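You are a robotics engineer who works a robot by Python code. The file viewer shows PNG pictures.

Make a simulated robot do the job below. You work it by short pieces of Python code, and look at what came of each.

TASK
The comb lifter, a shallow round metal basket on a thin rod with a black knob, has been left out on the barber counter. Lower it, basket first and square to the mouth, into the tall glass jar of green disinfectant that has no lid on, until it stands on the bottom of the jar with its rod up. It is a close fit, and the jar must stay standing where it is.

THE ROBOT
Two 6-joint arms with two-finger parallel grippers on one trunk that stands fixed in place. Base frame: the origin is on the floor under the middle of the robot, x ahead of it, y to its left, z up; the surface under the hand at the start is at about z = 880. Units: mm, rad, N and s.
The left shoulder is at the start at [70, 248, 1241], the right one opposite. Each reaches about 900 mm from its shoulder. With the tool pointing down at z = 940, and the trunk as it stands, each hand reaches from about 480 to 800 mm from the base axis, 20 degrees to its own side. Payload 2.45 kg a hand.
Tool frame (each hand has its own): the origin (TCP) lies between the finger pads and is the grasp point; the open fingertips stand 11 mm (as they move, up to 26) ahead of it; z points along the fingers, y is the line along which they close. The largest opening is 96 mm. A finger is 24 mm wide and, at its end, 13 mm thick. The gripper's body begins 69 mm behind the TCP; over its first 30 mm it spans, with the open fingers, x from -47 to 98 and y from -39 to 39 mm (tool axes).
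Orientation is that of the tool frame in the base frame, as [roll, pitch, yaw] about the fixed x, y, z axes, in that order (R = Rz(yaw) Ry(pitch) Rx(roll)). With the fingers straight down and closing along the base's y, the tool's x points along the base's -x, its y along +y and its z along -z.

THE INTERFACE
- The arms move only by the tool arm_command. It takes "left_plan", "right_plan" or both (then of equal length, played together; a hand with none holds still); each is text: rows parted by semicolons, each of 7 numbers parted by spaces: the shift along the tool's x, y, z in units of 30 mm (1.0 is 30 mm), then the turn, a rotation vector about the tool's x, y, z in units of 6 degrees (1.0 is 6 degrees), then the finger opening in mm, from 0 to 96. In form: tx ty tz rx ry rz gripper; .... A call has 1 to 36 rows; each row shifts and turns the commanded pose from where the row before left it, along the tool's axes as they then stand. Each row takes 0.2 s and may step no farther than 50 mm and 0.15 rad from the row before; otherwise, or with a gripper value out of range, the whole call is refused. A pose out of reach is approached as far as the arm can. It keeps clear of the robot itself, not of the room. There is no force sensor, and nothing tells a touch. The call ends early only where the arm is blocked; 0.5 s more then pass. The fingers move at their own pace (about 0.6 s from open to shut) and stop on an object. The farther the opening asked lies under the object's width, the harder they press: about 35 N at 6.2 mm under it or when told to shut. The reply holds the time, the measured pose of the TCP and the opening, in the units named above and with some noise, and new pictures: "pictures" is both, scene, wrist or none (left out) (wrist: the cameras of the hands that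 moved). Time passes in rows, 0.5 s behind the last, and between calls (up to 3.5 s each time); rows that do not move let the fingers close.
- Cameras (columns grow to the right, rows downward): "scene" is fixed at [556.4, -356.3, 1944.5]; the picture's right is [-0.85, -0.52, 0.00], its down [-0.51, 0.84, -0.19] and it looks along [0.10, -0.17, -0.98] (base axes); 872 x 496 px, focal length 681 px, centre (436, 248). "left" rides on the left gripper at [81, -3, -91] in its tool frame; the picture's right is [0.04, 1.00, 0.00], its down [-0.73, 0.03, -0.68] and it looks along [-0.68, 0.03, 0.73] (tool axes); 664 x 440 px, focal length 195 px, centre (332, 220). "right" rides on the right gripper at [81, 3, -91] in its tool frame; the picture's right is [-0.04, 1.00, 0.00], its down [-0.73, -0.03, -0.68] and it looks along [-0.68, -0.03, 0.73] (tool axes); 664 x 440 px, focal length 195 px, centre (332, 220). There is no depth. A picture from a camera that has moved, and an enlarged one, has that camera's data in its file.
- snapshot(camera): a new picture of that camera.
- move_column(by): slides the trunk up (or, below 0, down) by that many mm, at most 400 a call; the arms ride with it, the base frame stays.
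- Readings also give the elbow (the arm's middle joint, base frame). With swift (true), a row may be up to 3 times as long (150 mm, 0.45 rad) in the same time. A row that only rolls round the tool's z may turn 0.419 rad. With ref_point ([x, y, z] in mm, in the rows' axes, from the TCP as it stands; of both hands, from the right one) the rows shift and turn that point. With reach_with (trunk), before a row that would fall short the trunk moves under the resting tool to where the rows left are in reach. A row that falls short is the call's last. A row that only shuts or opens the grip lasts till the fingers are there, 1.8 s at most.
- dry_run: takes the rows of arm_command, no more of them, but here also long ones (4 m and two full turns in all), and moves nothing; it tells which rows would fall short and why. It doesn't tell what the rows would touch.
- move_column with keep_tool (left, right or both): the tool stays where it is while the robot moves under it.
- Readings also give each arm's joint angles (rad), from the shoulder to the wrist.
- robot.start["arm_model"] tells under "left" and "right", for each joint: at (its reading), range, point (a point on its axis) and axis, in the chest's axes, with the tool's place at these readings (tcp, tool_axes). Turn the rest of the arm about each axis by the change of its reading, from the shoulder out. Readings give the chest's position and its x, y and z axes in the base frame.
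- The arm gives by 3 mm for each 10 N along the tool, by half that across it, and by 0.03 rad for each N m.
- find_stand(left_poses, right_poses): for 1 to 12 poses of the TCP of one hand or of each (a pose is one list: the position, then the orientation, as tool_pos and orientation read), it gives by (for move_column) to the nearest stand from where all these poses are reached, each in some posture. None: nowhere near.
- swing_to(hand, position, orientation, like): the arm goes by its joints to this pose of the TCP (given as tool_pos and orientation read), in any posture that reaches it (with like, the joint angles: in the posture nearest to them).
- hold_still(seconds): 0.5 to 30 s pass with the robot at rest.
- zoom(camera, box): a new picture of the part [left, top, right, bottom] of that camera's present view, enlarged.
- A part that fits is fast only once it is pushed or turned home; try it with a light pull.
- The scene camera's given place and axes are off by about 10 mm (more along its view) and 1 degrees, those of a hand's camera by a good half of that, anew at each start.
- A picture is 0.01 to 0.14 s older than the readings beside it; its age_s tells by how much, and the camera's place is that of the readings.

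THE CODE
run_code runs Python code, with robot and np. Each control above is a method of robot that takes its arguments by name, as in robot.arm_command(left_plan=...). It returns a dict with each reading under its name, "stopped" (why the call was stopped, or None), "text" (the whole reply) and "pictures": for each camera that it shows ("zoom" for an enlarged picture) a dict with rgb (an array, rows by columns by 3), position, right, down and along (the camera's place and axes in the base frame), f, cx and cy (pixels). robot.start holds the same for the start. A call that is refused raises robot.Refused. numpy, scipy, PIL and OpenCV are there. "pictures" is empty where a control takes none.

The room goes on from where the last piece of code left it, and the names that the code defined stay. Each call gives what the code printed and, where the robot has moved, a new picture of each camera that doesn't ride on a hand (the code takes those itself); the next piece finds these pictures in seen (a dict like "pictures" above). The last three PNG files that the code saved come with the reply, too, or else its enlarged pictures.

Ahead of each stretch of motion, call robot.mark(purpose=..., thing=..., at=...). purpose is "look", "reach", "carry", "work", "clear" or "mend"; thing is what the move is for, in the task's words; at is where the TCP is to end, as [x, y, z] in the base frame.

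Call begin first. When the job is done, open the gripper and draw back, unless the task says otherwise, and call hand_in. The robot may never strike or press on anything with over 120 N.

Request:
begin()

```text
The code runs in /workdir/runs/start0.
time: 0.0
left_tool_pos: [680.4, 248.0, 1059.8]
left_orientation: [-3.14, 0.0, -3.14]
left_opening: 96.1
left_joint angles: [2.154, 0.002, 0.0, 1.192, 0.002, -0.958, -0.002]
left_elbow: [399.9, 249.7, 1422.3]
right_tool_pos: [679.6, -248.4, 1012.7]
right_orientation: [3.141, -0.001, 3.14]
right_opening: 96.2
right_joint angles: [2.077, -0.002, 0.0, 1.192, 0.0, -0.88, 0.0]
right_elbow: [412.9, -247.3, 1395.9]
trunk travel left (down, up): [-725.0, 115.0]
chest position: [6.6, -1.6, 1240.8]
chest axes: [[1.0, -0.0003, -0.0051], [0.0003, 1.0, 0.0], [0.0051, 0.0, 1.0]]
at 0 s; pictures: scene
```

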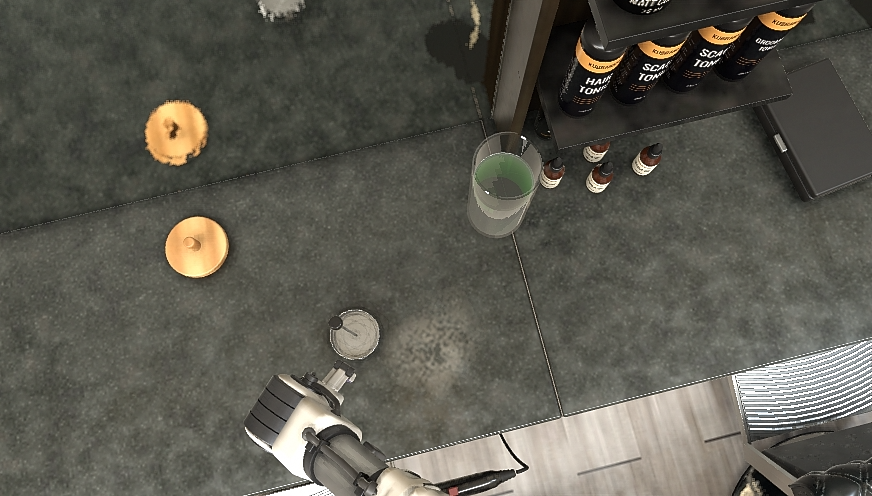

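```python
from PIL import Image
import json
print(robot.start.keys())
print(json.dumps(robot.start['arm_model'],default=str)[:4000])
def save(p,name,sc=1):
    im=Image.fromarray(p['rgb'])
    if sc!=1: im=im.resize((im.width*sc,im.height*sc),Image.LANCZOS)
    im.save(name)
    print(name,{k:(np.round(v,3).tolist() if k!='rgb' else v.shape) for k,v in p.items()})
S0=robot.start['pictures']['scene']
save(S0,'s0.png',2)
L0=robot.snapshot(camera='left')['pictures']['left']
R0=robot.snapshot(camera='right')['pictures']['right']
save(L0,'l0.png',2);save(R0,'r0.png',2)
```

```text
dict_keys(['stopped', 'text', 'time', 'left_tool_pos', 'left_orientation', 'left_opening', 'left_joint angles', 'left_elbow', 'right_tool_pos', 'right_orientation', 'right_opening', 'right_joint angles', 'right_elbow', 'trunk travel left (down, up)', 'chest position', 'chest axes', 'pictures', 'arm_model'])
{"left": {"at": [2.15461, 0.00157, 0.0, 1.19136, 0.00105, -0.95853, -0.00262], "range": [[-1.15192, 2.96706], [-0.40143, 2.56563], [0.0, 0.0], [0.03491, 2.51327], [-2.86234, 2.86234], [-2.00713, 2.00713], [-3.00197, 3.00197]], "point": [[63.7, 175.9, 0.6], [63.7, 248.2, 0.6], [157.5, 248.4, 63.2], [393.4, 248.9, 183.5], [493.1, 249.0, 152.6], [667.4, 249.1, 32.7], [667.9, 249.0, -22.3]], "axis": [[0.0, -1.0, 0.0], [-0.5554, 0.0, 0.8316], [0.0, 0.0, 0.0], [-0.0014, 1.0, -0.0009], [-0.8239, -0.0006, 0.5667], [0.002, -1.0, 0.0018], [-0.0097, 0.0018, 1.0]], "slides": [false, false, false, false, false, false, false], "tcp": [669.4, 248.7, -173.9], "tool_axes": [[-1.0, 0.0006, -0.0097], [0.0006, 1.0, -0.0018], [0.0097, -0.0018, -1.0]]}, "right": {"at": [2.07712, -0.0014, 0.0, 1.19276, 0.00087, -0.88034, 0.00052], "range": [[-1.15192, 2.96706], [-0.40143, 2.56563], [0.0, 0.0], [0.03491, 2.51327], [-2.86234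, 2.86234], [-2.00713, 2.00713], [-3.00197, 3.00197]], "point": [[63.7, -175.9, 0.6], [63.7, -248.2, 0.6], [162.0, -248.1, 55.8], [406.6, -247.7, 157.4], [503.5, -247.6, 118.8], [667.8, -247.5, -14.5], [668.3, -247.5, -69.5]], "axis": [[0.0, -1.0, 0.0], [0.4893, 0.0, -0.8721], [0.0, 0.0, 0.0], [-0.0012, 1.0, -0.0007], [0.7767, 0.0005, -0.6299], [0.0007, -1.0, 0.0001], [0.009, 0.0, -1.0]], "slides": [false, false, false, false, false, false, false], "tcp": [669.7, -247.5, -221.1], "tool_axes": [[-1.0, -0.0002, -0.009], [-0.0002, 1.0, 0.0], [0.009, 0.0, -1.0]]}}
s0.png {'position': [556.4, -356.3, 1944.5], 'right': [-0.854, -0.521, 0.0], 'down': [-0.511, 0.837, -0.194], 'along': [0.101, -0.166, -0.981], 'f': 681.4, 'cx': 436.0, 'cy': 248.0, 'age_s': 0.049, 'rgb': (496, 872, 3)}
l0.png {'position': [598.6, 245.0, 1150.6], 'right': [-0.04, 0.999, -0.001], 'down': [0.734, 0.031, 0.678], 'along': [0.678, 0.026, -0.735], 'f': 195.1, 'cx': 332.0, 'cy': 220.0, 'age_s': 0.038, 'rgb': (440, 664, 3)}
r0.png {'position': [598.8, -245.0, 1101.8], 'right': [0.039, 0.999, -0.001], 'down': [0.736, -0.028, 0.677], 'along': [0.676, -0.027, -0.736], 'f': 195.1, 'cx': 332.0, 'cy': 220.0, 'age_s': 0.035, 'rgb': (440, 664, 3)}
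at 0 s; pictures: s0.png, l0.png, r0.png
```

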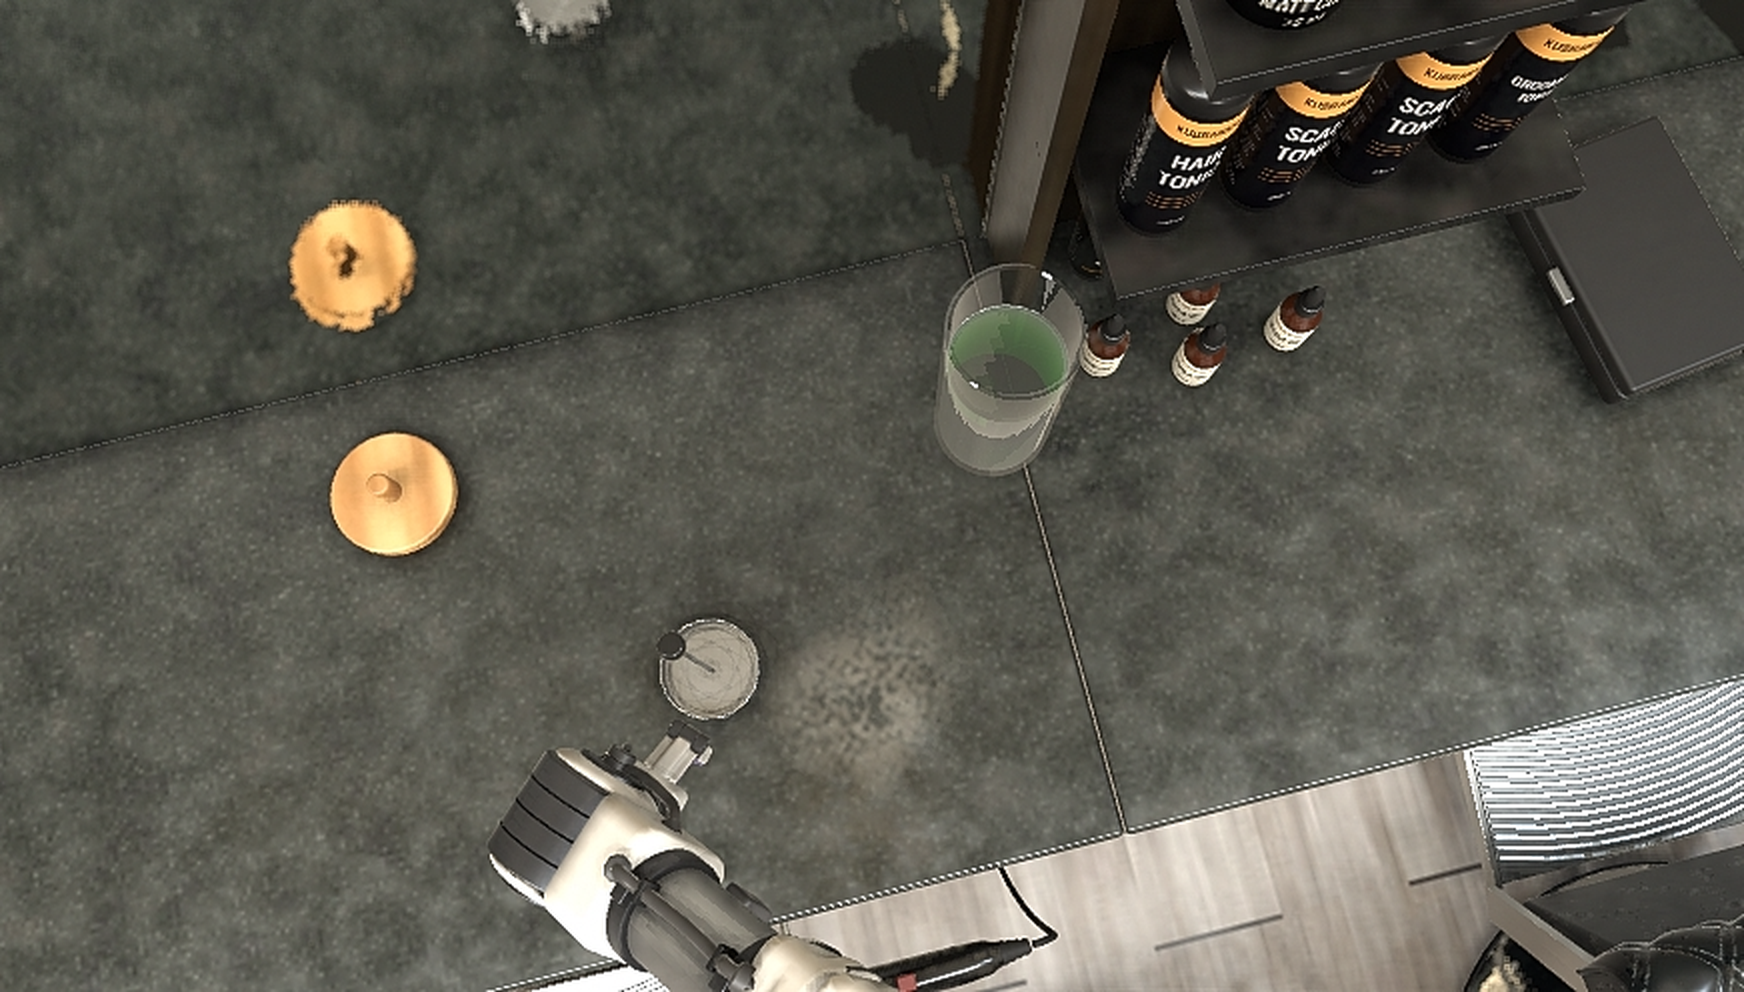

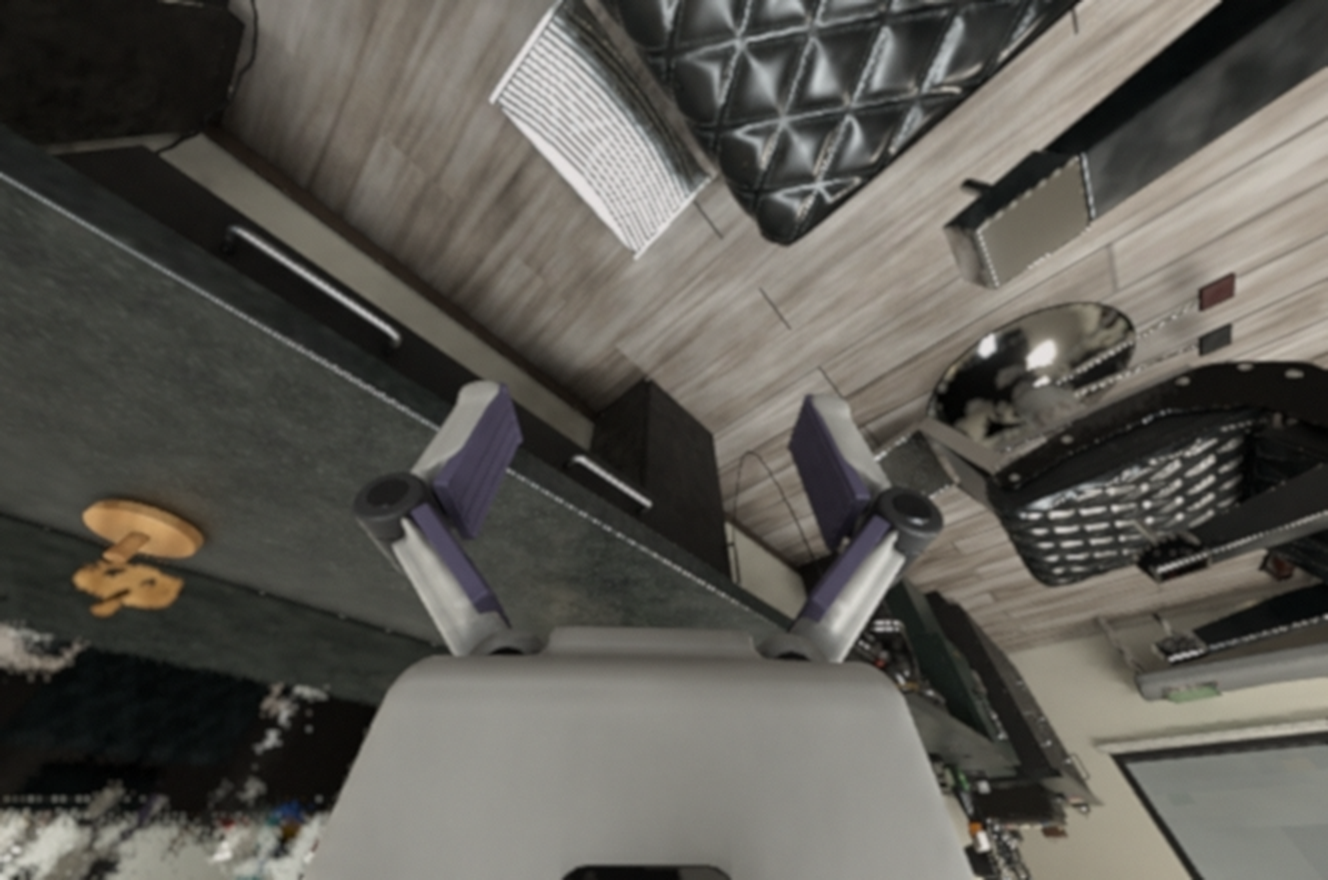

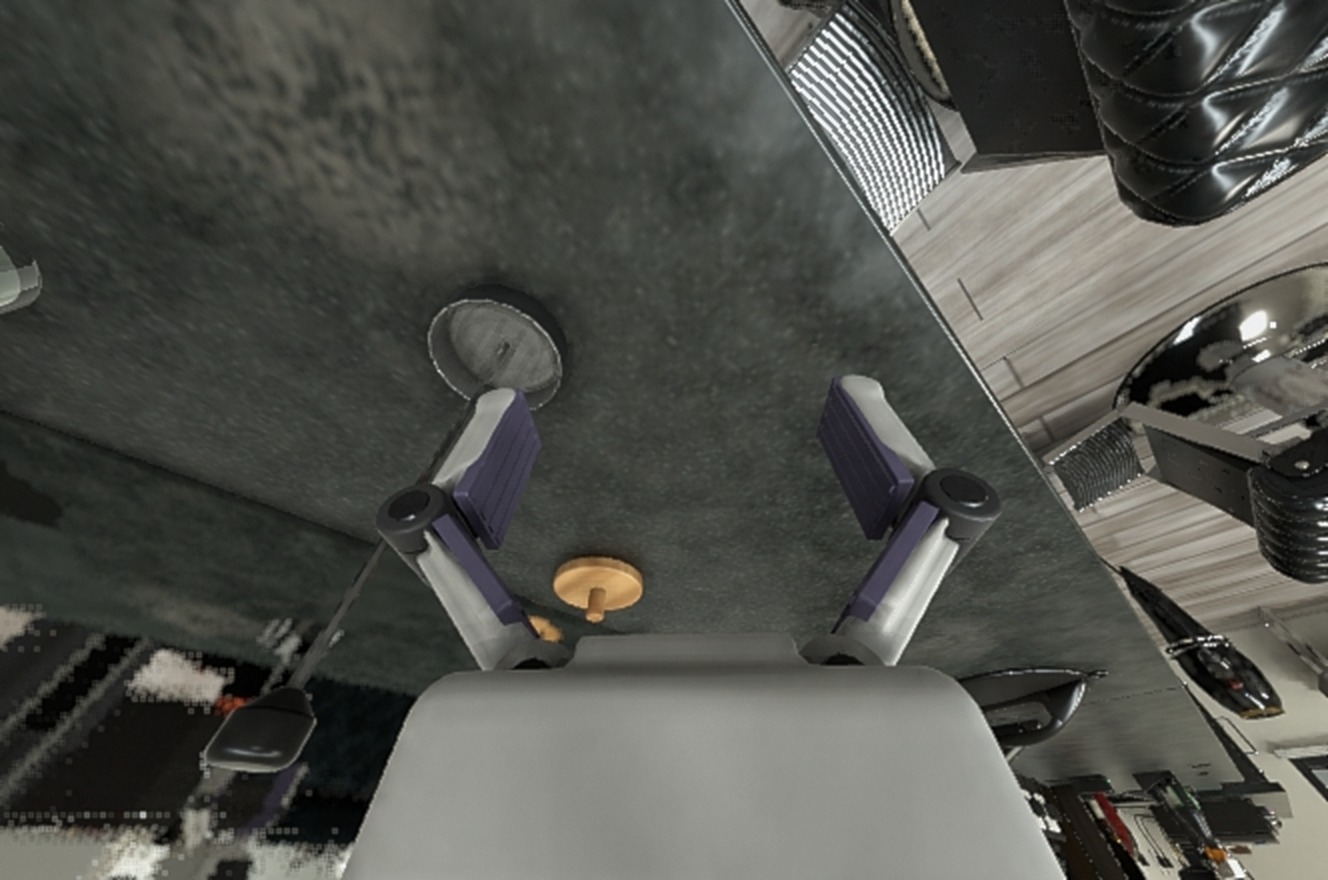

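```python
def zoom(cam,box,name):
    p=robot.zoom(camera=cam,box=box)['pictures']['zoom']
    save(p,name); return p
Z1=zoom('scene',[305,290,405,380],'z1.png')
Z2=zoom('scene',[440,115,580,250],'z2.png')
Z3=zoom('right',[80,120,320,400],'z3.png')
```

```text
z1.png {'position': [556.4, -356.3, 1944.5], 'right': [-0.854, -0.521, 0.0], 'down': [-0.511, 0.837, -0.194], 'along': [0.101, -0.166, -0.981], 'f': 3755.1, 'cx': 882.4, 'cy': -231.5, 'age_s': 0.049, 'rgb': (496, 872, 3)}
z2.png {'position': [556.4, -356.3, 1944.5], 'right': [-0.854, -0.521, 0.0], 'down': [-0.511, 0.837, -0.194], 'along': [0.101, -0.166, -0.981], 'f': 2503.4, 'cx': 164.1, 'cy': 488.7, 'age_s': 0.049, 'rgb': (496, 872, 3)}
z3.png {'position': [598.8, -245.0, 1101.8], 'right': [0.039, 0.999, -0.001], 'down': [0.736, -0.028, 0.677], 'along': [0.676, -0.027, -0.736], 'f': 306.5, 'cx': 521.7, 'cy': 157.1, 'age_s': 0.035, 'rgb': (440, 664, 3)}
at 0 s; pictures: z1.png, z2.png, z3.png
```

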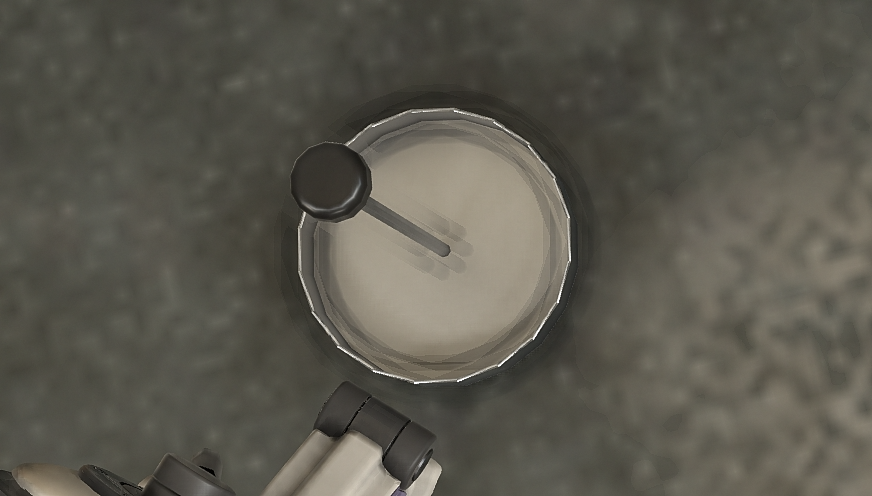

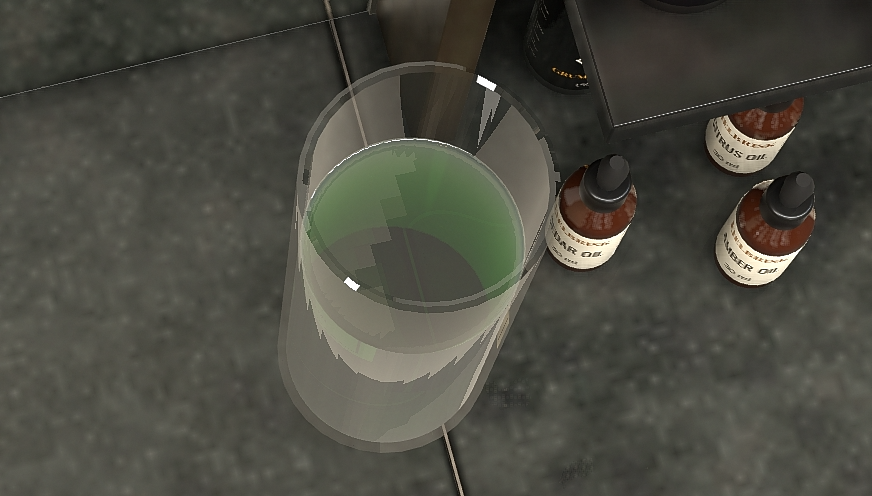

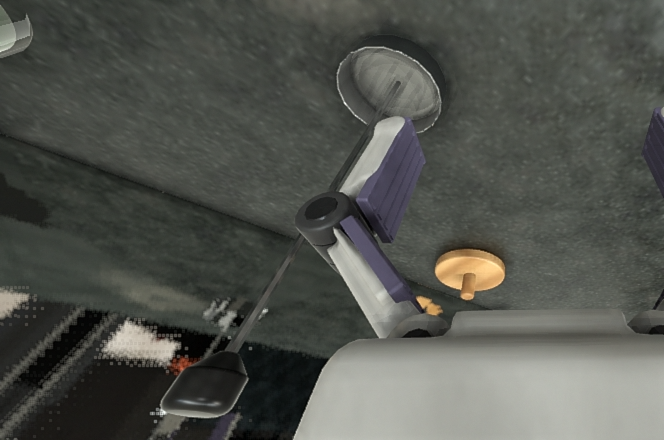

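```python
def ray(p,u,v):
    d=np.array(p['along'])+np.array(p['right'])*(u-p['cx'])/p['f']+np.array(p['down'])*(v-p['cy'])/p['f']
    return np.array(p['position'],float),d/np.linalg.norm(d)
def onz(p,u,v,z):
    o,d=ray(p,u,v); return o+d*(z-o[2])/d[2]
def proj(p,X):
    X=np.asarray(X,float)-np.array(p['position'])
    z=X@np.array(p['along'])
    return np.stack([p['cx']+p['f']*(X@np.array(p['right']))/z,p['cy']+p['f']*(X@np.array(p['down']))/z],-1)
def tri(rs):
    A=np.zeros((3,3));b=np.zeros(3)
    for o,d in rs:
        M=np.eye(3)-np.outer(d,d);A+=M;b+=M@o
    X=np.linalg.solve(A,b)
    return X,[np.linalg.norm(np.cross(X-o,d)) for o,d in rs]
print('base',tri([ray(Z1,445,251),ray(Z3,398,84)]))
print('base on z',onz(Z1,445,251,882),onz(Z3,398,84,882))
print('knob',tri([ray(Z1,331,181),ray(Z3,205,388)]))
print('basket dia',np.linalg.norm(onz(Z1,299,245,900)-onz(Z1,571,245,900)))
print('jar base',onz(Z2,383,347,880),np.linalg.norm(onz(Z2,279,350,880)-onz(Z2,487,350,880)))
for z in (1040,1060,1080,1100,1120):
    print(z,onz(Z2,428,187,z),np.linalg.norm(onz(Z2,298,187,z)-onz(Z2,558,187,z)))
for q in [(0,233),(482,120),(563,416),(872,338),(250,492)]:
    print(q,onz(S0,*q,880))
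print('lid',onz(S0,197,247,890))
Z4=zoom('right',[0,100,80,180],'z4.png')
Z5=zoom('right',[85,325,185,400],'z5.png')
Z6=zoom('right',[200,130,300,215],'z6.png')
```

```text
base (array([ 704.08130861, -348.21093584,  894.04995885]), [np.float64(8.667150753708727), np.float64(8.66715075370885)])
base on z [ 699.03294763 -353.7944928   882.        ] [ 717.62397919 -348.70743053  882.        ]
knob (array([ 707.07747657, -350.30721504, 1079.99942448]), [np.float64(5.195292033101189), np.float64(5.195292033101219)])
basket dia 75.23950430479319
jar base [ 617.42816126 -640.40215739  880.        ] 91.16974396900119
1040 [ 625.29965292 -660.22919658 1040.        ] 98.11318137120948
1060 [ 623.77616696 -653.50881634 1060.        ] 95.94373568030394
1080 [ 622.25268099 -646.78843609 1080.        ] 93.77428998939821
1100 [ 620.72919502 -640.06805585 1100.        ] 91.6048442984925
1120 [ 619.20570905 -633.3476756  1120.        ] 89.4353986075868
(0, 233) [1274.34255138 -193.78254813  880.        ]
(482, 120) [ 713.88002126 -760.22386882  880.        ]
(563, 416) [ 366.2138839 -414.8731841  880.       ]
(872, 338) [  14.57785194 -767.42311914  880.        ]
(250, 492) [709.63759322 -76.48999956 880.        ]
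lid [ 988.05893026 -339.47473472  890.        ]
z4.png {'position': [598.8, -245.0, 1101.8], 'right': [0.039, 0.999, -0.001], 'down': [0.736, -0.028, 0.677], 'along': [0.676, -0.027, -0.736], 'f': 1072.9, 'cx': 1826.0, 'cy': 660.0, 'age_s': 0.035, 'rgb': (440, 664, 3)}
z5.png {'position': [598.8, -245.0, 1101.8], 'right': [0.039, 0.999, -0.001], 'down': [0.736, -0.028, 0.677], 'along': [0.676, -0.027, -0.736], 'f': 1144.4, 'cx': 1487.7, 'cy': -616.0, 'age_s': 0.035, 'rgb': (440, 664, 3)}
z6.png {'position': [598.8, -245.0, 1101.8], 'right': [0.039, 0.999, -0.001], 'down': [0.736, -0.028, 0.677], 'along': [0.676, -0.027, -0.736], 'f': 1009.8, 'cx': 756.5, 'cy': 465.9, 'age_s': 0.035, 'rgb': (440, 664, 3)}
at 0 s; pictures: z4.png, z5.png, z6.png
```

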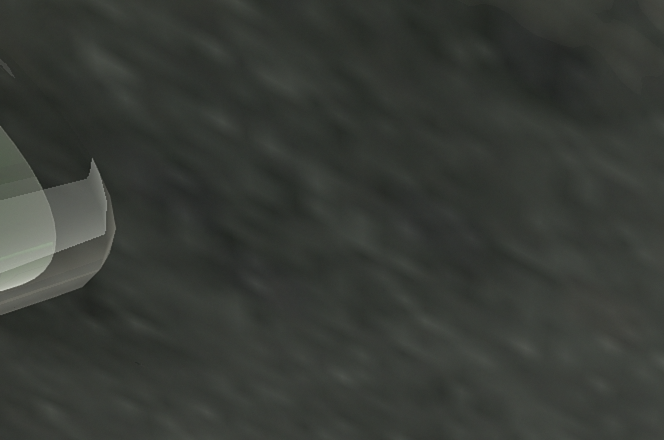

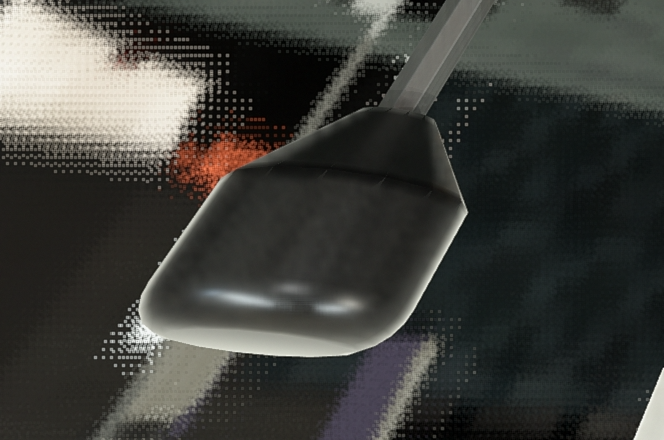

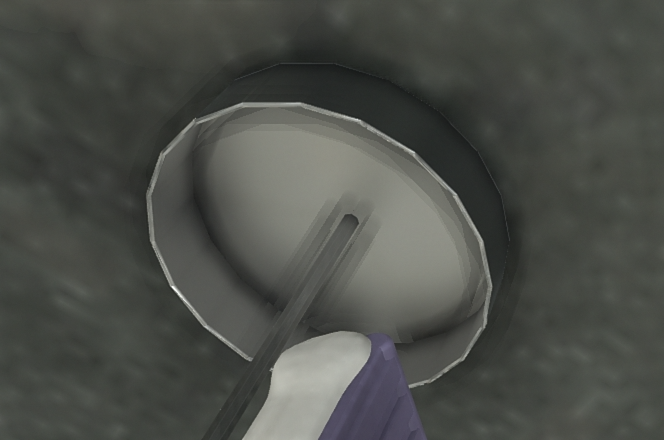

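```python
Z7=zoom('scene',[435,124,580,207],'z7.png')
Z8=zoom('scene',[430,165,575,248],'z8.png')
Z9=zoom('scene',[420,0,760,200],'z9.png')
```

```text
z7.png {'position': [556.4, -356.3, 1944.5], 'right': [-0.854, -0.521, 0.0], 'down': [-0.511, 0.837, -0.194], 'along': [0.101, -0.166, -0.981], 'f': 4071.8, 'cx': 8.7, 'cy': 741.0, 'age_s': 0.049, 'rgb': (496, 872, 3)}
z8.png {'position': [556.4, -356.3, 1944.5], 'right': [-0.854, -0.521, 0.0], 'down': [-0.511, 0.837, -0.194], 'along': [0.101, -0.166, -0.981], 'f': 4071.8, 'cx': 38.6, 'cy': 496.0, 'age_s': 0.049, 'rgb': (496, 872, 3)}
z9.png {'position': [556.4, -356.3, 1944.5], 'right': [-0.854, -0.521, 0.0], 'down': [-0.511, 0.837, -0.194], 'along': [0.101, -0.166, -0.981], 'f': 1689.8, 'cx': 54.1, 'cy': 615.0, 'age_s': 0.049, 'rgb': (496, 872, 3)}
at 0 s; pictures: z7.png, z8.png, z9.png
```

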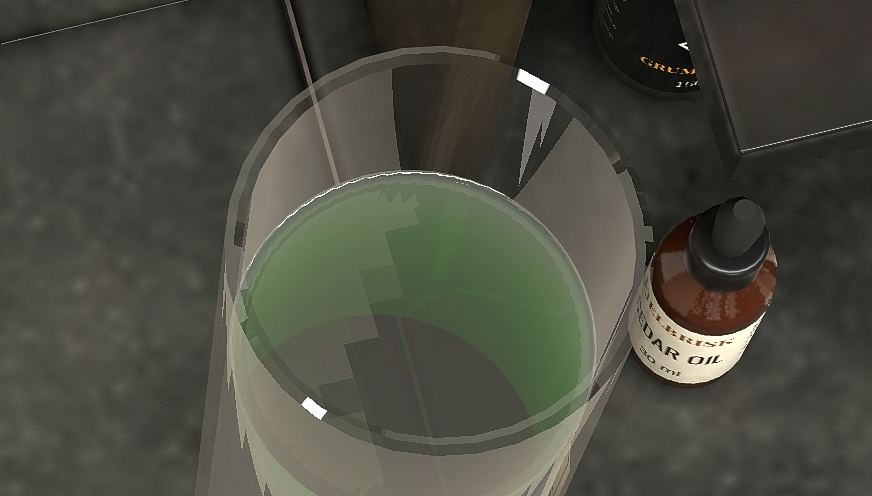

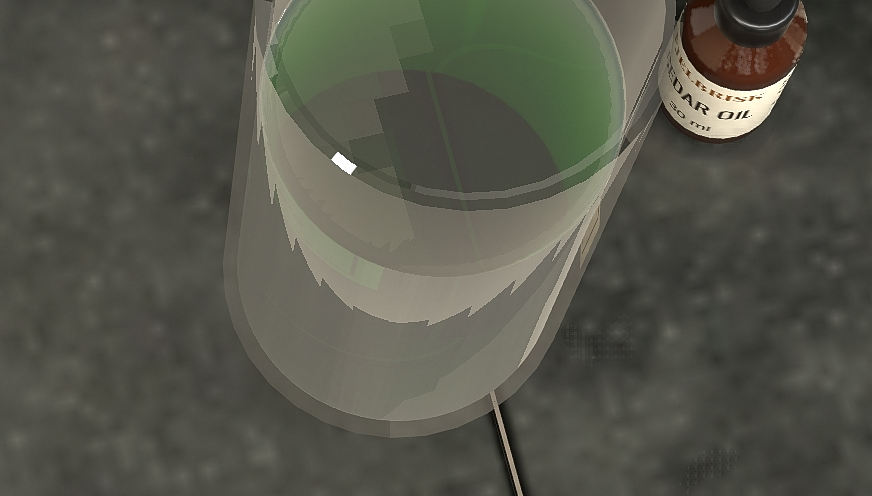

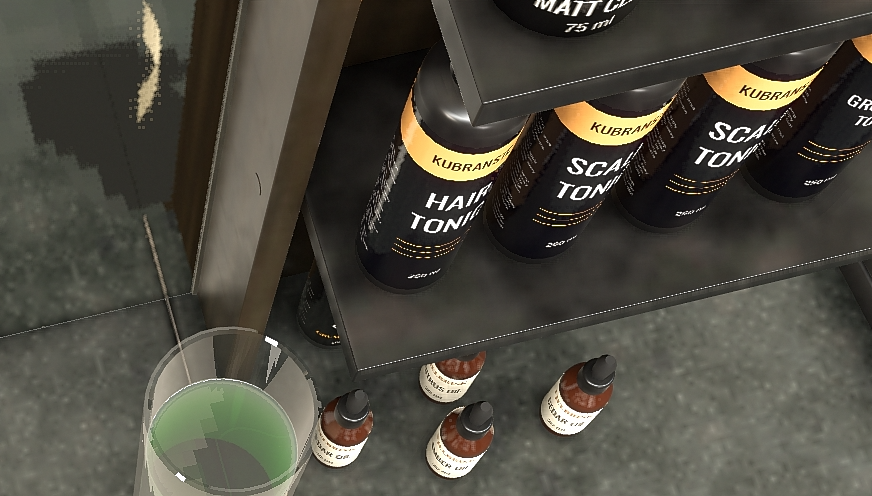

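```python
from scipy.optimize import least_squares
from scipy.spatial.transform import Rotation as Rot
import cv2
def circ_res(p,pts,c,z,r):
    return [np.linalg.norm(onz(p,u,v,z)[:2]-c)-r for u,v in pts]
top_out=[(440,46),(400,48),(498,55),(549,83),(626,169),(233,243+0),(302,406),(321,420),(382,449),(435,455),(490,449),(530,437),(310,87),(262,133),(233,190)]
top_out=[q for q in top_out if q!=(233,243)]
top_in=[(440,62),(392,67),(517,80),(543,95),(615,175),(247,222),(243,247),(309,397),(327,409),(386,436),(440,438),(490,432),(633,226)]
bot=[(224,262),(230,312),(247,355),(283,398),(336,427),(390,437),(440,432),(495,408),(530,375)]
def f(x):
    return circ_res(Z7,top_out,x[:2],x[2],x[3])+circ_res(Z7,top_in,x[:2],x[2],x[4])+circ_res(Z8,bot,x[:2],880,x[3])
s=least_squares(f,[620,-640,1100,45,42]);print(s.x,np.round(s.fun,1))
def f2(x):
    return circ_res(Z7,top_out,x[:2],x[2],x[3])+circ_res(Z7,top_in,x[:2],x[2],x[4])+circ_res(Z8,bot,x[5:7],880,x[3])
s2=least_squares(f2,[620,-640,1100,45,42,620,-640]);print(s2.x,np.round(s2.fun,1))
# shelves
W0=onz(S0,482,120,880);wd=W0-onz(S0,0,233,880);wd/=np.linalg.norm(wd);wn=np.array([wd[1],-wd[0],0])
print(wd,wn)
def sw(X): return np.round([(X-W0)@wd,(X-W0)@wn,X[2]],1)
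print('jar',sw(np.array([*s.x[:2],s.x[2]])))
for z in (1000,1050,1100,1150,1200,1250,1300,1350,1400):
    print(z,'c1',sw(onz(Z9,359,370,z)),'c1back',sw(onz(Z9,305,195,z)),'c2',sw(onz(Z9,483,104,z)), 'c1 far',sw(onz(S0,792,92,z)))
# basket rim
brim=[(455,108),(494,119),(528,141),(554,176),(569,217),(571,261),(559,301),(535,337),(501,366),(459,380),(415,384),(373,373),(338,347),(312,312),(299,270),(300,228),(412,110),(371,125)]
for z in (895,900,905):
    s3=least_squares(lambda x:circ_res(Z1,brim,x[:2],z,x[2]),[700,-350,38]);print(z,s3.x,np.abs(s3.fun).max())
brim2=[(195,119),(244,102),(302,103),(360,119),(415,153),(459,195),(485,241),(493,286),(487,328),(466,361),(430,381),(207,327),(173,288),(153,240),(147,192),(161,149)]
for z in (895,900,905,910):
    s3=least_squares(lambda x:circ_res(Z6,brim2,x[:2],z,x[2]),[700,-350,38]);print(z,s3.x,np.abs(s3.fun).max())
```

```text
[ 619.28440728 -638.34565396 1106.11105172   45.90069986   42.41175502] [ 0.7  1.   0.5 -0.9 -1.8  0.3  0.2  0.2 -0.5 -1.  -0.9  0.7  1.   1.1
  0.5  0.6 -0.1 -0.5 -1.1  0.1  0.5  1.3  0.9  0.7 -0.8 -1.1 -0.9 -2.5
 -2.3 -1.5 -0.5 -0.   0.6  1.3  2.2  2.5]
[ 620.50392557 -638.10507671 1105.89313071   45.78631831   42.36729729
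  616.72944934 -638.75349256] [ 0.5  0.5  0.6 -0.5 -0.8 -0.1 -0.1  0.3 -0.1 -0.3  0.  -0.2 -0.1 -0.
  0.2  0.   0.1 -0.1 -0.1 -1.1 -0.6  0.8  0.6  0.7 -0.5 -0.5  0.3  0.
 -0.2  0.2  0.3 -0.1 -0.3 -0.2  0.1  0.2]
[-0.70334533 -0.71084833  0.        ] [-0.71084833  0.70334533  0.        ]
jar [ -20.1  153.  1106.1]
1000 c1 [  77.4  115.1 1000. ] c1back [  76.2    1.4 1000. ] c2 [ 196.8  -29.7 1000. ] c1 far [ 436.7  112.4 1000. ]
1050 c1 [  64.   129.9 1050. ] c1back [  62.8   22.3 1050. ] c2 [ 177.    -7.2 1050. ] c1 far [ 404.2  127.4 1050. ]
1100 c1 [  50.5  144.8 1100. ] c1back [  49.4   43.1 1100. ] c2 [ 157.3   15.3 1100. ] c1 far [ 371.8  142.4 1100. ]
1150 c1 [  37.1  159.7 1150. ] c1back [  36.1   64.  1150. ] c2 [ 137.5   37.9 1150. ] c1 far [ 339.3  157.4 1150. ]
1200 c1 [  23.7  174.6 1200. ] c1back [  22.7   84.9 1200. ] c2 [ 117.8   60.4 1200. ] c1 far [ 306.9  172.5 1200. ]
1250 c1 [  10.2  189.4 1250. ] c1back [   9.3  105.8 1250. ] c2 [  98.   83. 1250.] c1 far [ 274.4  187.5 1250. ]
1300 c1 [  -3.2  204.3 1300. ] c1back [  -4.   126.7 1300. ] c2 [  78.3  105.5 1300. ] c1 far [ 242.   202.5 1300. ]
1350 c1 [ -16.6  219.2 1350. ] c1back [ -17.4  147.6 1350. ] c2 [  58.5  128.  1350. ] c1 far [ 209.5  217.5 1350. ]
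1400 c1 [ -30.1  234.1 1400. ] c1back [ -30.8  168.5 1400. ] c2 [  38.8  150.6 1400. ] c1 far [ 177.   232.5 1400. ]
895 [ 700.68372635 -353.72862335   38.22709567] 0.48874654817701924
900 [ 699.99633366 -353.74087383   38.04497516] 0.4864180749797171
905 [ 699.30894097 -353.75312432   37.86285464] 0.4840896017533538
895 [ 720.27941034 -351.19740421   39.01187739] 0.5304941172383906
900 [ 717.34228726 -348.62976871   38.06865018] 0.5176678575612783
905 [ 714.40516419 -346.06213321   37.12542297] 0.5048415966602846
910 [ 711.46804112 -343.49449771   36.18219576] 0.4920153353292349
at 0 s; pictures: none, as the robot has not moved
```

```python
Z10=zoom('scene',[150,210,245,285],'z10.png')
Z11=zoom('right',[260,265,345,325],'z11.png')
Z12=zoom('right',[170,170,510,350],'z12.png')
```

```text
z10.png {'position': [556.4, -356.3, 1944.5], 'right': [-0.854, -0.521, 0.0], 'down': [-0.511, 0.837, -0.194], 'along': [0.101, -0.166, -0.981], 'f': 4506.2, 'cx': 2013.3, 'cy': 251.3, 'age_s': 0.049, 'rgb': (496, 872, 3)}
z11.png {'position': [598.8, -245.0, 1101.8], 'right': [0.039, 0.999, -0.001], 'down': [0.736, -0.028, 0.677], 'along': [0.676, -0.027, -0.736], 'f': 1430.5, 'cx': 548.3, 'cy': -330.0, 'age_s': 0.035, 'rgb': (440, 664, 3)}
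z12.png {'position': [598.8, -245.0, 1101.8], 'right': [0.039, 0.999, -0.001], 'down': [0.736, -0.028, 0.677], 'along': [0.676, -0.027, -0.736], 'f': 381.0, 'cx': 316.4, 'cy': 141.9, 'age_s': 0.035, 'rgb': (440, 664, 3)}
at 0 s; pictures: z10.png, z11.png, z12.png
```

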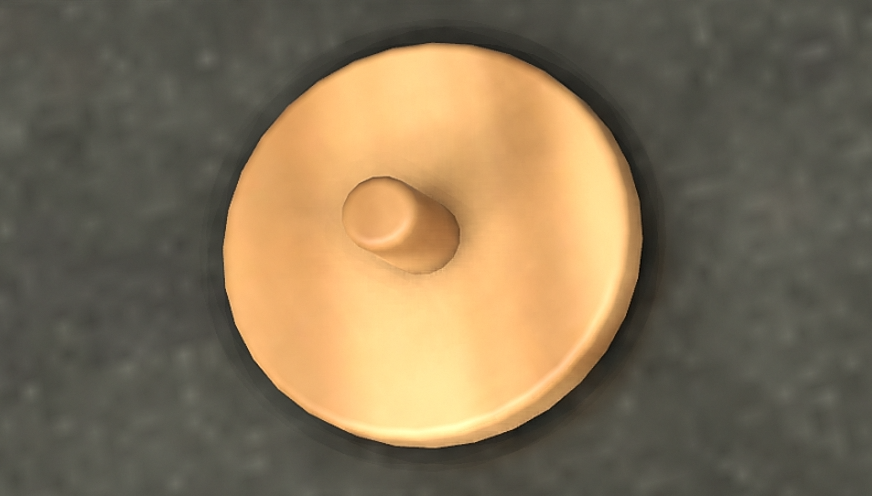

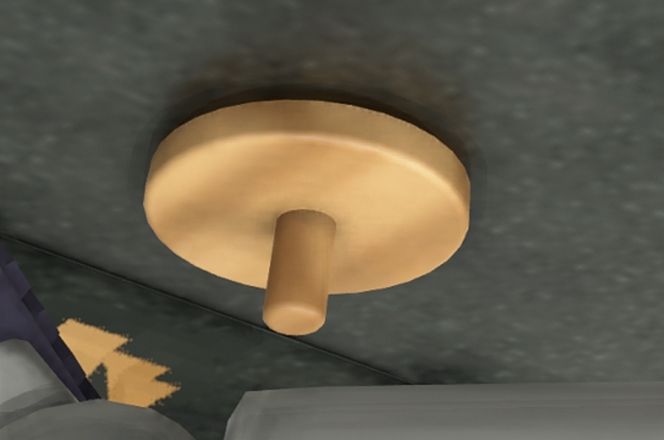

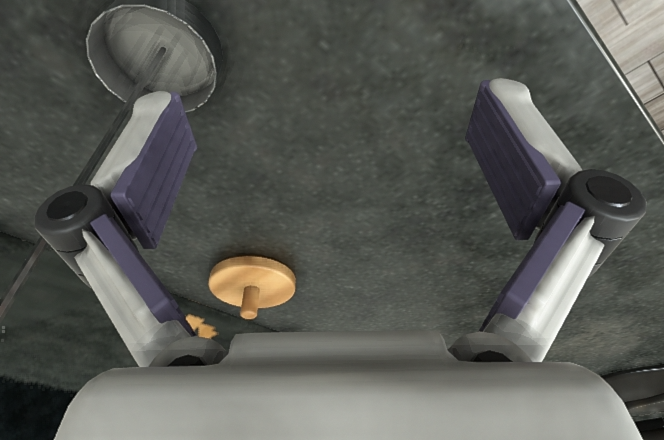

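```python
def pose(r,h='right'):
    return np.array(r[h+'_tool_pos'],float),Rot.from_euler('xyz',r[h+'_orientation']).as_matrix()
def camR(p): return np.stack([p['right'],p['down'],p['along']],1).astype(float)
def adj(p,c):
    # c: shift (3, camera axes, mm), turn (3, camera axes, rad)
    Rm=camR(p);q=dict(p);q['position']=np.array(p['position'])+Rm@c[:3]
    Rn=Rm@Rot.from_rotvec(c[3:6]).as_matrix();q['right'],q['down'],q['along']=Rn.T
    return q
P0,Rt0=pose(robot.start)
print(Rt0.T@(np.array(R0['position'])-P0),Rt0.T@camR(R0))
def cres(p,pts,c,z,r,sig):
    # residual in native px-like units
    out=[]
    th=np.linspace(0,2*np.pi,361)
    C=np.stack([c[0]+r*np.cos(th),c[1]+r*np.sin(th),np.full_like(th,z)],1)
    U=proj(p,C)
    for q in pts:
        i=np.argmin(((U[:-1]-q)**2).sum(1));t=U[i+1]-U[i-1 if i>0 else -2];t/=np.linalg.norm(t)
        out.append(((q[0]-U[i,0])*t[1]-(q[1]-U[i,1])*t[0])/sig)
    return out
def lres(p,pts,A,B,sig):
    a,b=proj(p,A),proj(p,B);t=(b-a)/np.linalg.norm(b-a)
    return [((q[0]-a[0])*t[1]-(q[1]-a[1])*t[0])/sig for q in pts]
names=['tz','lx','ly','rimz','br','ktop','kr','dx','dy','dz','pin','jx','jy','jz','jo','ji','ksh']
x0=dict(tz=880,lx=715,ly=-349,rimz=900,br=38,ktop=1090,kr=9.3,dx=1005,dy=-335,dz=892,pin=925,jx=635,jy=-634,jz=1106,jo=45.8,ji=42.4,ksh=1075)
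pads=[((178,95),(484,81)),((197,144),(466,133)),((111,196),(560,182)),((157,248),(516,238))]
def base_res(x):
    cs,ch=x[:6],x[6:12];g=dict(zip(names,x[12:12+len(names)]))
    S=lambda p:adj(p,cs);H=lambda p:adj(p,ch)
    r=list(cs/np.array([7,7,12,.012,.012,.012]))+list(ch/np.array([3.5,3.5,5,.007,.007,.007]))+[(g['tz']-880)/3]
    l=np.array([g['lx'],g['ly']])
    r+=cres(S(Z1),brim,l,g['rimz'],g['br'],2)+cres(H(Z6),brim2,l,g['rimz'],g['br'],3)
    r+=list((proj(S(Z1),[*l,g['tz']+2])-[444,250])/2)+list((proj(H(Z6),[*l,g['tz']+2])-[350,221])/3)
    r+=cres(H(Z6),[(285,63),(335,63),(440,110),(482,155),(505,205)],l,g['tz'],g['br'],4)
    r+=list((proj(S(Z1),[*l,g['ktop']-5])-[331,181])/2)+[(g['kr']-np.linalg.norm(onz(S(Z1),291,181,g['ktop']-5)-onz(S(Z1),371,181,g['ktop']-5))/2)/.2]
    r+=lres(H(Z5),[(467,0),(405,108)],[*l,900],[*l,1080],5)
    r+=cres(H(Z5),[(230,174),(270,171),(325,174),(384,181),(432,192),(466,210)],l,g['ksh'],g['kr'],5)
    r+=cres(H(Z5),[(200,348),(260,355),(330,357)],l,g['ktop'],g['kr']-1.5,5)
    d=[g['dx'],g['dy']]
    r+=list((proj(S(Z10),[*d,g['dz']])-[422,237])/3)+list((proj(H(Z11),[*d,g['dz']])-[305,223])/4)
    r+=list((proj(S(Z10),[*d,g['pin']])-[379,212])/3)+list((proj(H(Z11),[*d,g['pin']])-[294,320])/4)
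    j=[g['jx'],g['jy']]
    r+=cres(S(Z7),top_out,j,g['jz'],g['jo'],3)+cres(S(Z7),top_in,j,g['jz'],g['ji'],3)+cres(S(Z8),bot,j,g['tz'],g['jo'],3)
    r+=cres(H(Z4),[(115,228),(105,262),(84,287),(108,195)],j,g['tz'],g['jo'],6)
    hz=H(Z12);pp=[]
    for k,(a,b) in enumerate(pads):
        Q=[]
        for q,yy in((a,-48),(b,48)):
            o,dd=ray(hz,*q);o=Rt0.T@(o-P0);dd=Rt0.T@dd;Q.append(o+dd*(yy-o[1])/dd[1])
        r+=list((Q[0]-Q[1])[[0,2]]/1.2);pp.append((Q[0]+Q[1])/2)
    r+=[(pp[0][0]+pp[1][0])/1.5,(pp[2][0]+pp[3][0])/1.5,(pp[0][2]-11)/2,(pp[1][2]-11)/2]
    base_res.pp=pp
    return r
xi=np.r_[np.zeros(12),[x0[n] for n in names]]
sol=least_squares(base_res,xi,x_scale=np.r_[1,1,1,.002,.002,.002,1,1,1,.002,.002,.002,np.ones(len(names))],diff_step=None)
np.set_printoptions(suppress=True,precision=3,linewidth=160)
print(sol.x[:6],sol.x[6:12]);print(dict(zip(names,np.round(sol.x[12:],1).tolist())));print(np.round(sol.fun,1));print(np.array(base_res.pp))
print(np.sqrt(np.diag(np.linalg.inv(sol.jac.T@sol.jac))))
```

```text
[ 80.89437213   3.32406627 -89.01719576] [[-0.03750915 -0.73496719 -0.67707775]
 [ 0.9992605  -0.0269268  -0.0262587 ]
 [ 0.00115471 -0.67765138  0.73540786]]
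[-0.397  1.646  1.753  0.01  -0.013  0.007] [-3.266  3.48   1.962  0.011 -0.009  0.002]
{'tz': 879.3, 'lx': 717.6, 'ly': -354.0, 'rimz': 900.4, 'br': 38.1, 'ktop': 1087.5, 'kr': 9.4, 'dx': 1009.3, 'dy': -341.3, 'dz': 894.9, 'pin': 923.4, 'jx': 633.6, 'jy': -639.0, 'jz': 1101.9, 'jo': 46.0, 'ji': 42.6, 'ksh': 1074.3}
[-0.1  0.2  0.1  0.8 -1.1  0.6 -0.9  1.   0.4  1.6 -1.3  0.3 -0.2 -0.4 -0.4 -0.4  0.4  0.3 -0.1  0.1  0.2 -0.4  0.6 -0.4 -0.9 -0.2 -0.2  0.1  0.5 -0.1 -0.
  0.2  0.3  0.5  0.1  0.5 -0.1 -0.3  0.1 -0.4 -0.7  0.5  0.3  0.1  0.8  0.2 -0.3 -0.3  0.1  0.   0.4  0.3 -0.  -0.2 -0.3 -0.  -0.3  0.3  0.8 -0.5  0.4 -3.6
  0.3  2.5  2.8  1.2 -2.9  0.3  0.7 -0.9  0.3 -0.   0.5  0.2 -0.1 -0.1 -0.  -0.1 -0.8 -1.  -0.9  0.8  1.5  0.3  0.2 -0.5  0.1  0.3 -0.1  0.1 -0.   0.  -0.5
 -0.3 -0.2  0.2  0.4  1.7  1.  -1.2 -0.9 -1.2  0.6  0.6 -0.2  0.3  0.5 -0.  -0.4 -0.   0.1 -0.  -0.3 -0.2  0.2  0.4 -0.8  0.1 -0.9 -0.3 -0.5 -0.8  0.  -0.7
 -0.8 -0.2 -2.3  2.5 -0.4  0.5]
[[  9.617   0.     10.207]
 [-13.063   0.     11.937]
 [ 15.022   0.    -36.11 ]
 [-11.303   0.    -32.267]]
[1.957 3.261 8.562 0.002 0.002 0.005 0.595 1.042 0.99  0.004 0.004 0.004 2.329 1.405 1.142 2.206 0.391 1.258 0.218 4.139 1.923 2.992 2.752 1.969 3.937 2.736
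 0.536 0.494 1.254]
at 0 s; pictures: none, as the robot has not moved
```

```python
def Rtool(yaw,tilt):
    # fingers down, leaning 'tilt' degrees outward in the direction 'yaw'
    return Rot.from_euler('z',yaw,degrees=True).as_matrix()@Rot.from_euler('y',-tilt,degrees=True).as_matrix()@np.diag([-1.,1,-1])
def rows_from(P,Rm,seq):
    rows=[]
    for Q,Rq,g in seq:
        t=Rm.T@(Q-P)/30; w=Rot.from_matrix(Rm.T@Rq).as_rotvec()/np.radians(6)
        rows.append(' '.join('%.4f'%v for v in [*t,*w])+' %.1f'%g);P,Rm=Q,Rq
    return '; '.join(rows)
def eul(Rm): return Rot.from_matrix(Rm).as_euler('xyz').tolist()
print(Rtool(-35,15))
for tilt in (0,15):
    Rg=Rtool(-10,tilt);Rj=Rtool(-35,tilt)
    seq=[(np.array([715,-354,1093.]),Rg,50),(np.array([700,-400,1340.]),Rg,50),(np.array([631,-637,1335.]),Rj,50),(np.array([631,-637,1100.]),Rj,50)]
    print(robot.dry_run(right_plan=rows_from(P0,Rt0,seq))['text'])
    print(robot.find_stand(right_poses=[list(map(float,q))+eul(r) for q,r,g in seq])['text'])
```

```text
[[-0.791  0.574  0.212]
 [ 0.554  0.819 -0.148]
 [-0.259  0.    -0.966]]
right hand would fall short: row 2, 3, 4 (row 2: the arm is stretched; short by 67.0 mm and 0.0 rad; another posture of the arm reaches the last pose; with reach_with the robot looks for a place from which the rows are in reach)
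by: None
right hand would fall short: row 3 (row 3: the arm is stretched; short by 11.0 mm and 0.017 rad; another posture of the arm reaches the last pose; with reach_with the robot looks for a place from which the rows are in reach)
by: None
at 0 s; pictures: scene
```

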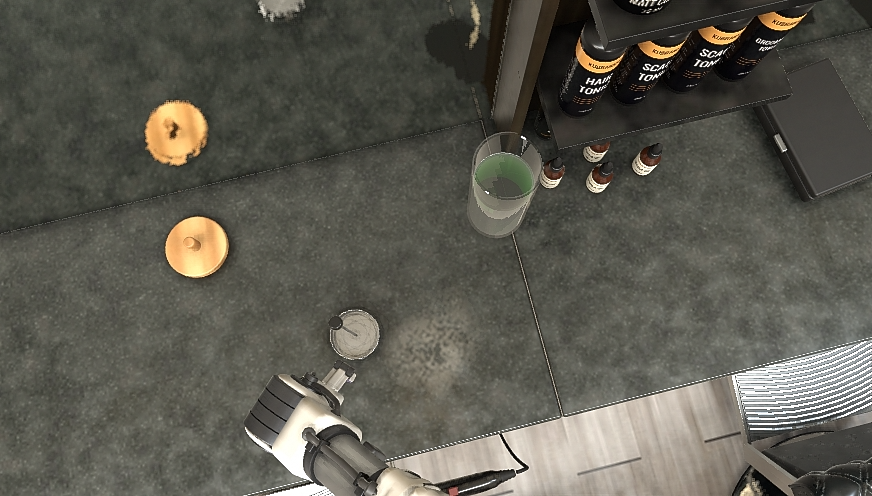

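```python
AM=robot.start['arm_model']['right']
qa=np.array(AM['at']);pts=np.array(AM['point']);axs=np.array(AM['axis']);rng=np.array(AM['range'])
CH=np.array(robot.start['chest position']);CA=np.array(robot.start['chest axes']).T
def fk(q,dz=0,full=False):
    Rm=np.eye(3);t=np.zeros(3);J=[]
    for i in range(7):
        J.append(Rm@pts[i]+t)
        if i==2: continue
        a=axs[i]/np.linalg.norm(axs[i]);Ri=Rot.from_rotvec(a*(q[i]-qa[i])).as_matrix()
        t=t+Rm@(pts[i]-Ri@pts[i]);Rm=Rm@Ri
    o=CH+[0,0,dz]
    P=CA@(Rm@np.array(AM['tcp'])+t)+o;Rr=CA@Rm@np.array(AM['tool_axes']).T
    return (P,Rr,[CA@j+o for j in J]) if full else (P,Rr)
print(fk(qa))
idx=[0,1,3,4,5,6]
def ik(P,Rm,q0,dz):
    def f(x):
        q=np.zeros(7);q[idx]=x;p,r=fk(q,dz)
        return np.r_[p-P,300*Rot.from_matrix(r.T@Rm).as_rotvec()]
    s=least_squares(f,np.clip(q0[idx],rng[idx,0]+1e-3,rng[idx,1]-1e-3),bounds=(rng[idx,0],rng[idx,1]))
    q=np.zeros(7);q[idx]=s.x;return q,np.linalg.norm(s.fun)
for dz in (0,60,100):
  for tilt in (15,20):
    print('dz',dz,'tilt',tilt)
    q=qa.copy()
    for P,yaw in (([715,-354,1093],-10),([700,-420,1300],-18),([631,-637,1335],-35),([631,-637,1220],-35),([631,-637,1100],-35)):
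        q,e=ik(np.array(P,float),Rtool(yaw,tilt),q,dz);J=fk(q,dz,True)[2]
        print(P,np.round(q,2),round(e,1),'elbow',np.round(J[3]),'wrist',np.round(J[5]),sw(J[5]))
for tilt in (15,20):
  for P,yaw in (([715,-354,1093],-10),([631,-637,1335],-35),([631,-637,1100],-35)):
    print(tilt,P,robot.find_stand(right_poses=[list(map(float,P))+eul(Rtool(yaw,tilt))])['text'])
```

```text
(array([ 675.098, -249.301, 1016.285]), array([[-1.   ,  0.   ,  0.004],
       [ 0.   ,  1.   , -0.   ],
       [-0.004,  0.   , -1.   ]]))
dz 0 tilt 15
[715, -354, 1093] [ 2.21  0.18  0.    1.21 -0.17 -0.74  0.12] 0.0 elbow [ 386. -319. 1436.] wrist [ 662. -345. 1293.] [-259.1  328.9 1292.6]
[700, -420, 1300] [ 2.39  0.26  0.    0.85 -0.22 -1.26  0.15] 0.0 elbow [ 342. -345. 1484.] wrist [ 649. -403. 1500.] [-208.   297.  1499.6]
[631, -637, 1335] [ 2.18  0.54  0.    0.18 -0.33 -1.65  0.04] 2.8 elbow [ 351. -444. 1401.] wrist [ 585. -605. 1533.] [ -19.7  201.4 1533.3]
[631, -637, 1220] [ 2.36  0.63  0.    0.84 -0.49 -1.17  0.22] 0.0 elbow [ 306. -471. 1436.] wrist [ 587. -606. 1420.] [ -20.3  198.3 1419.6]
[631, -637, 1100] [ 2.25  0.68  0.    1.02 -0.53 -0.9   0.28] 0.0 elbow [ 316. -487. 1400.] wrist [ 587. -606. 1300.] [ -20.3  198.3 1299.6]
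dz 0 tilt 20
[715, -354, 1093] [ 2.25  0.19  0.    1.31 -0.22 -0.59  0.16] 0.0 elbow [ 378. -321. 1447.] wrist [ 645. -342. 1287.] [-249.3  343.1 1287.1]
[700, -420, 1300] [ 2.45  0.26  0.    0.99 -0.27 -1.1   0.19] 0.0 elbow [ 324. -347. 1502.] wrist [ 633. -398. 1494.] [-200.3  312.3 1494.1]
[631, -637, 1335] [ 2.41  0.56  0.    0.59 -0.46 -1.37  0.15] 0.0 elbow [ 307. -450. 1456.] wrist [ 573. -596. 1529.] [ -17.4  215.3 1529.1]
[631, -637, 1220] [ 2.44  0.65  0.    0.99 -0.6  -1.03  0.3 ] 0.0 elbow [ 286. -477. 1450.] wrist [ 573. -596. 1414.] [ -17.4  215.3 1414.1]
[631, -637, 1100] [ 2.31  0.71  0.    1.14 -0.66 -0.77  0.39] 0.0 elbow [ 302. -494. 1411.] wrist [ 573. -596. 1294.] [ -17.4  215.3 1294.1]
dz 60 tilt 15
[715, -354, 1093] [ 2.11  0.19  0.    1.22 -0.16 -0.63  0.12] 0.0 elbow [ 403. -319. 1465.] wrist [ 662. -345. 1293.] [-259.1  328.9 1292.6]
[700, -420, 1300] [ 2.38  0.27  0.    1.02 -0.25 -1.09  0.18] 0.0 elbow [ 343. -352. 1540.] wrist [ 649. -403. 1500.] [-208.   297.  1499.6]
[631, -637, 1335] [ 2.35  0.59  0.    0.66 -0.44 -1.34  0.16] 0.0 elbow [ 314. -459. 1499.] wrist [ 587. -606. 1535.] [ -20.3  198.3 1534.6]
[631, -637, 1220] [ 2.32  0.66  0.    0.96 -0.52 -1.03  0.26] 0.0 elbow [ 308. -481. 1481.] wrist [ 587. -606. 1420.] [ -20.3  198.3 1419.6]
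[631, -637, 1100] [ 2.15  0.69  0.    1.04 -0.5  -0.78  0.28] 0.0 elbow [ 330. -489. 1433.] wrist [ 587. -606. 1300.] [ -20.3  198.3 1299.6]
dz 60 tilt 20
[715, -354, 1093] [ 2.15  0.19  0.    1.32 -0.22 -0.48  0.17] 0.0 elbow [ 397. -321. 1476.] wrist [ 645. -342. 1287.] [-249.3  343.1 1287.1]
[700, -420, 1300] [ 2.43  0.28  0.    1.14 -0.3  -0.94  0.23] 0.0 elbow [ 329. -354. 1555.] wrist [ 633. -398. 1494.] [-200.3  312.3 1494.1]
[631, -637, 1335] [ 2.45  0.61  0.    0.85 -0.54 -1.17  0.24] 0.0 elbow [ 289. -465. 1520.] wrist [ 573. -596. 1529.] [ -17.4  215.3 1529.1]
[631, -637, 1220] [ 2.39  0.68  0.    1.09 -0.64 -0.9   0.36] 0.0 elbow [ 291. -487. 1493.] wrist [ 573. -596. 1414.] [ -17.4  215.3 1414.1]
[631, -637, 1100] [ 2.2   0.71  0.    1.15 -0.64 -0.65  0.4 ] 0.0 elbow [ 318. -495. 1444.] wrist [ 573. -596. 1294.] [ -17.4  215.3 1294.1]
dz 100 tilt 15
[715, -354, 1093] [ 2.04  0.18  0.    1.21 -0.15 -0.57  0.12] 0.0 elbow [ 414. -319. 1480.] wrist [ 662. -345. 1293.] [-259.1  328.9 1292.6]
[700, -420, 1300] [ 2.35  0.29  0.    1.1  -0.27 -0.98  0.2 ] 0.0 elbow [ 349. -356. 1572.] wrist [ 649. -403. 1500.] [-208.   297.  1499.6]
[631, -637, 1335] [ 2.37  0.62  0.    0.8  -0.48 -1.21  0.21] 0.0 elbow [ 307. -468. 1538.] wrist [ 587. -606. 1535.] [ -20.3  198.3 1534.6]
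[631, -637, 1220] [ 2.28  0.68  0.    1.   -0.53 -0.94  0.28] 0.0 elbow [ 313. -485. 1508.] wrist [ 587. -606. 1420.] [ -20.3  198.3 1419.6]
[631, -637, 1100] [ 2.06  0.69  0.    1.03 -0.45 -0.71  0.26] 0.0 elbow [ 341. -488. 1452.] wrist [ 587. -606. 1300.] [ -20.3  198.3 1299.6]
dz 100 tilt 20
[715, -354, 1093] [ 2.07  0.19  0.    1.3  -0.22 -0.42  0.18] 0.0 elbow [ 409. -321. 1491.] wrist [ 645. -342. 1287.] [-249.3  343.1 1287.1]
[700, -420, 1300] [ 2.4   0.29  0.    1.21 -0.32 -0.84  0.25] 0.0 elbow [ 336. -358. 1585.] wrist [ 633. -398. 1494.] [-200.3  312.3 1494.1]
[631, -637, 1335] [ 2.45  0.64  0.    0.96 -0.58 -1.07  0.29] 0.0 elbow [ 286. -474. 1554.] wrist [ 573. -596. 1529.] [ -17.4  215.3 1529.1]
[631, -637, 1220] [ 2.34  0.7   0.    1.13 -0.66 -0.81  0.38] 0.0 elbow [ 298. -492. 1519.] wrist [ 573. -596. 1414.] [ -17.4  215.3 1414.1]
[631, -637, 1100] [ 2.12  0.71  0.    1.14 -0.6  -0.58  0.38] 0.0 elbow [ 331. -494. 1463.] wrist [ 573. -596. 1294.] [ -17.4  215.3 1294.1]
15 [715, -354, 1093] by: 0.0
15 [631, -637, 1335] by: None
15 [631, -637, 1100] by: 0.0
20 [715, -354, 1093] by: 0.0
20 [631, -637, 1335] by: 100.0
20 [631, -637, 1100] by: 0.0
at 0 s; pictures: scene
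```

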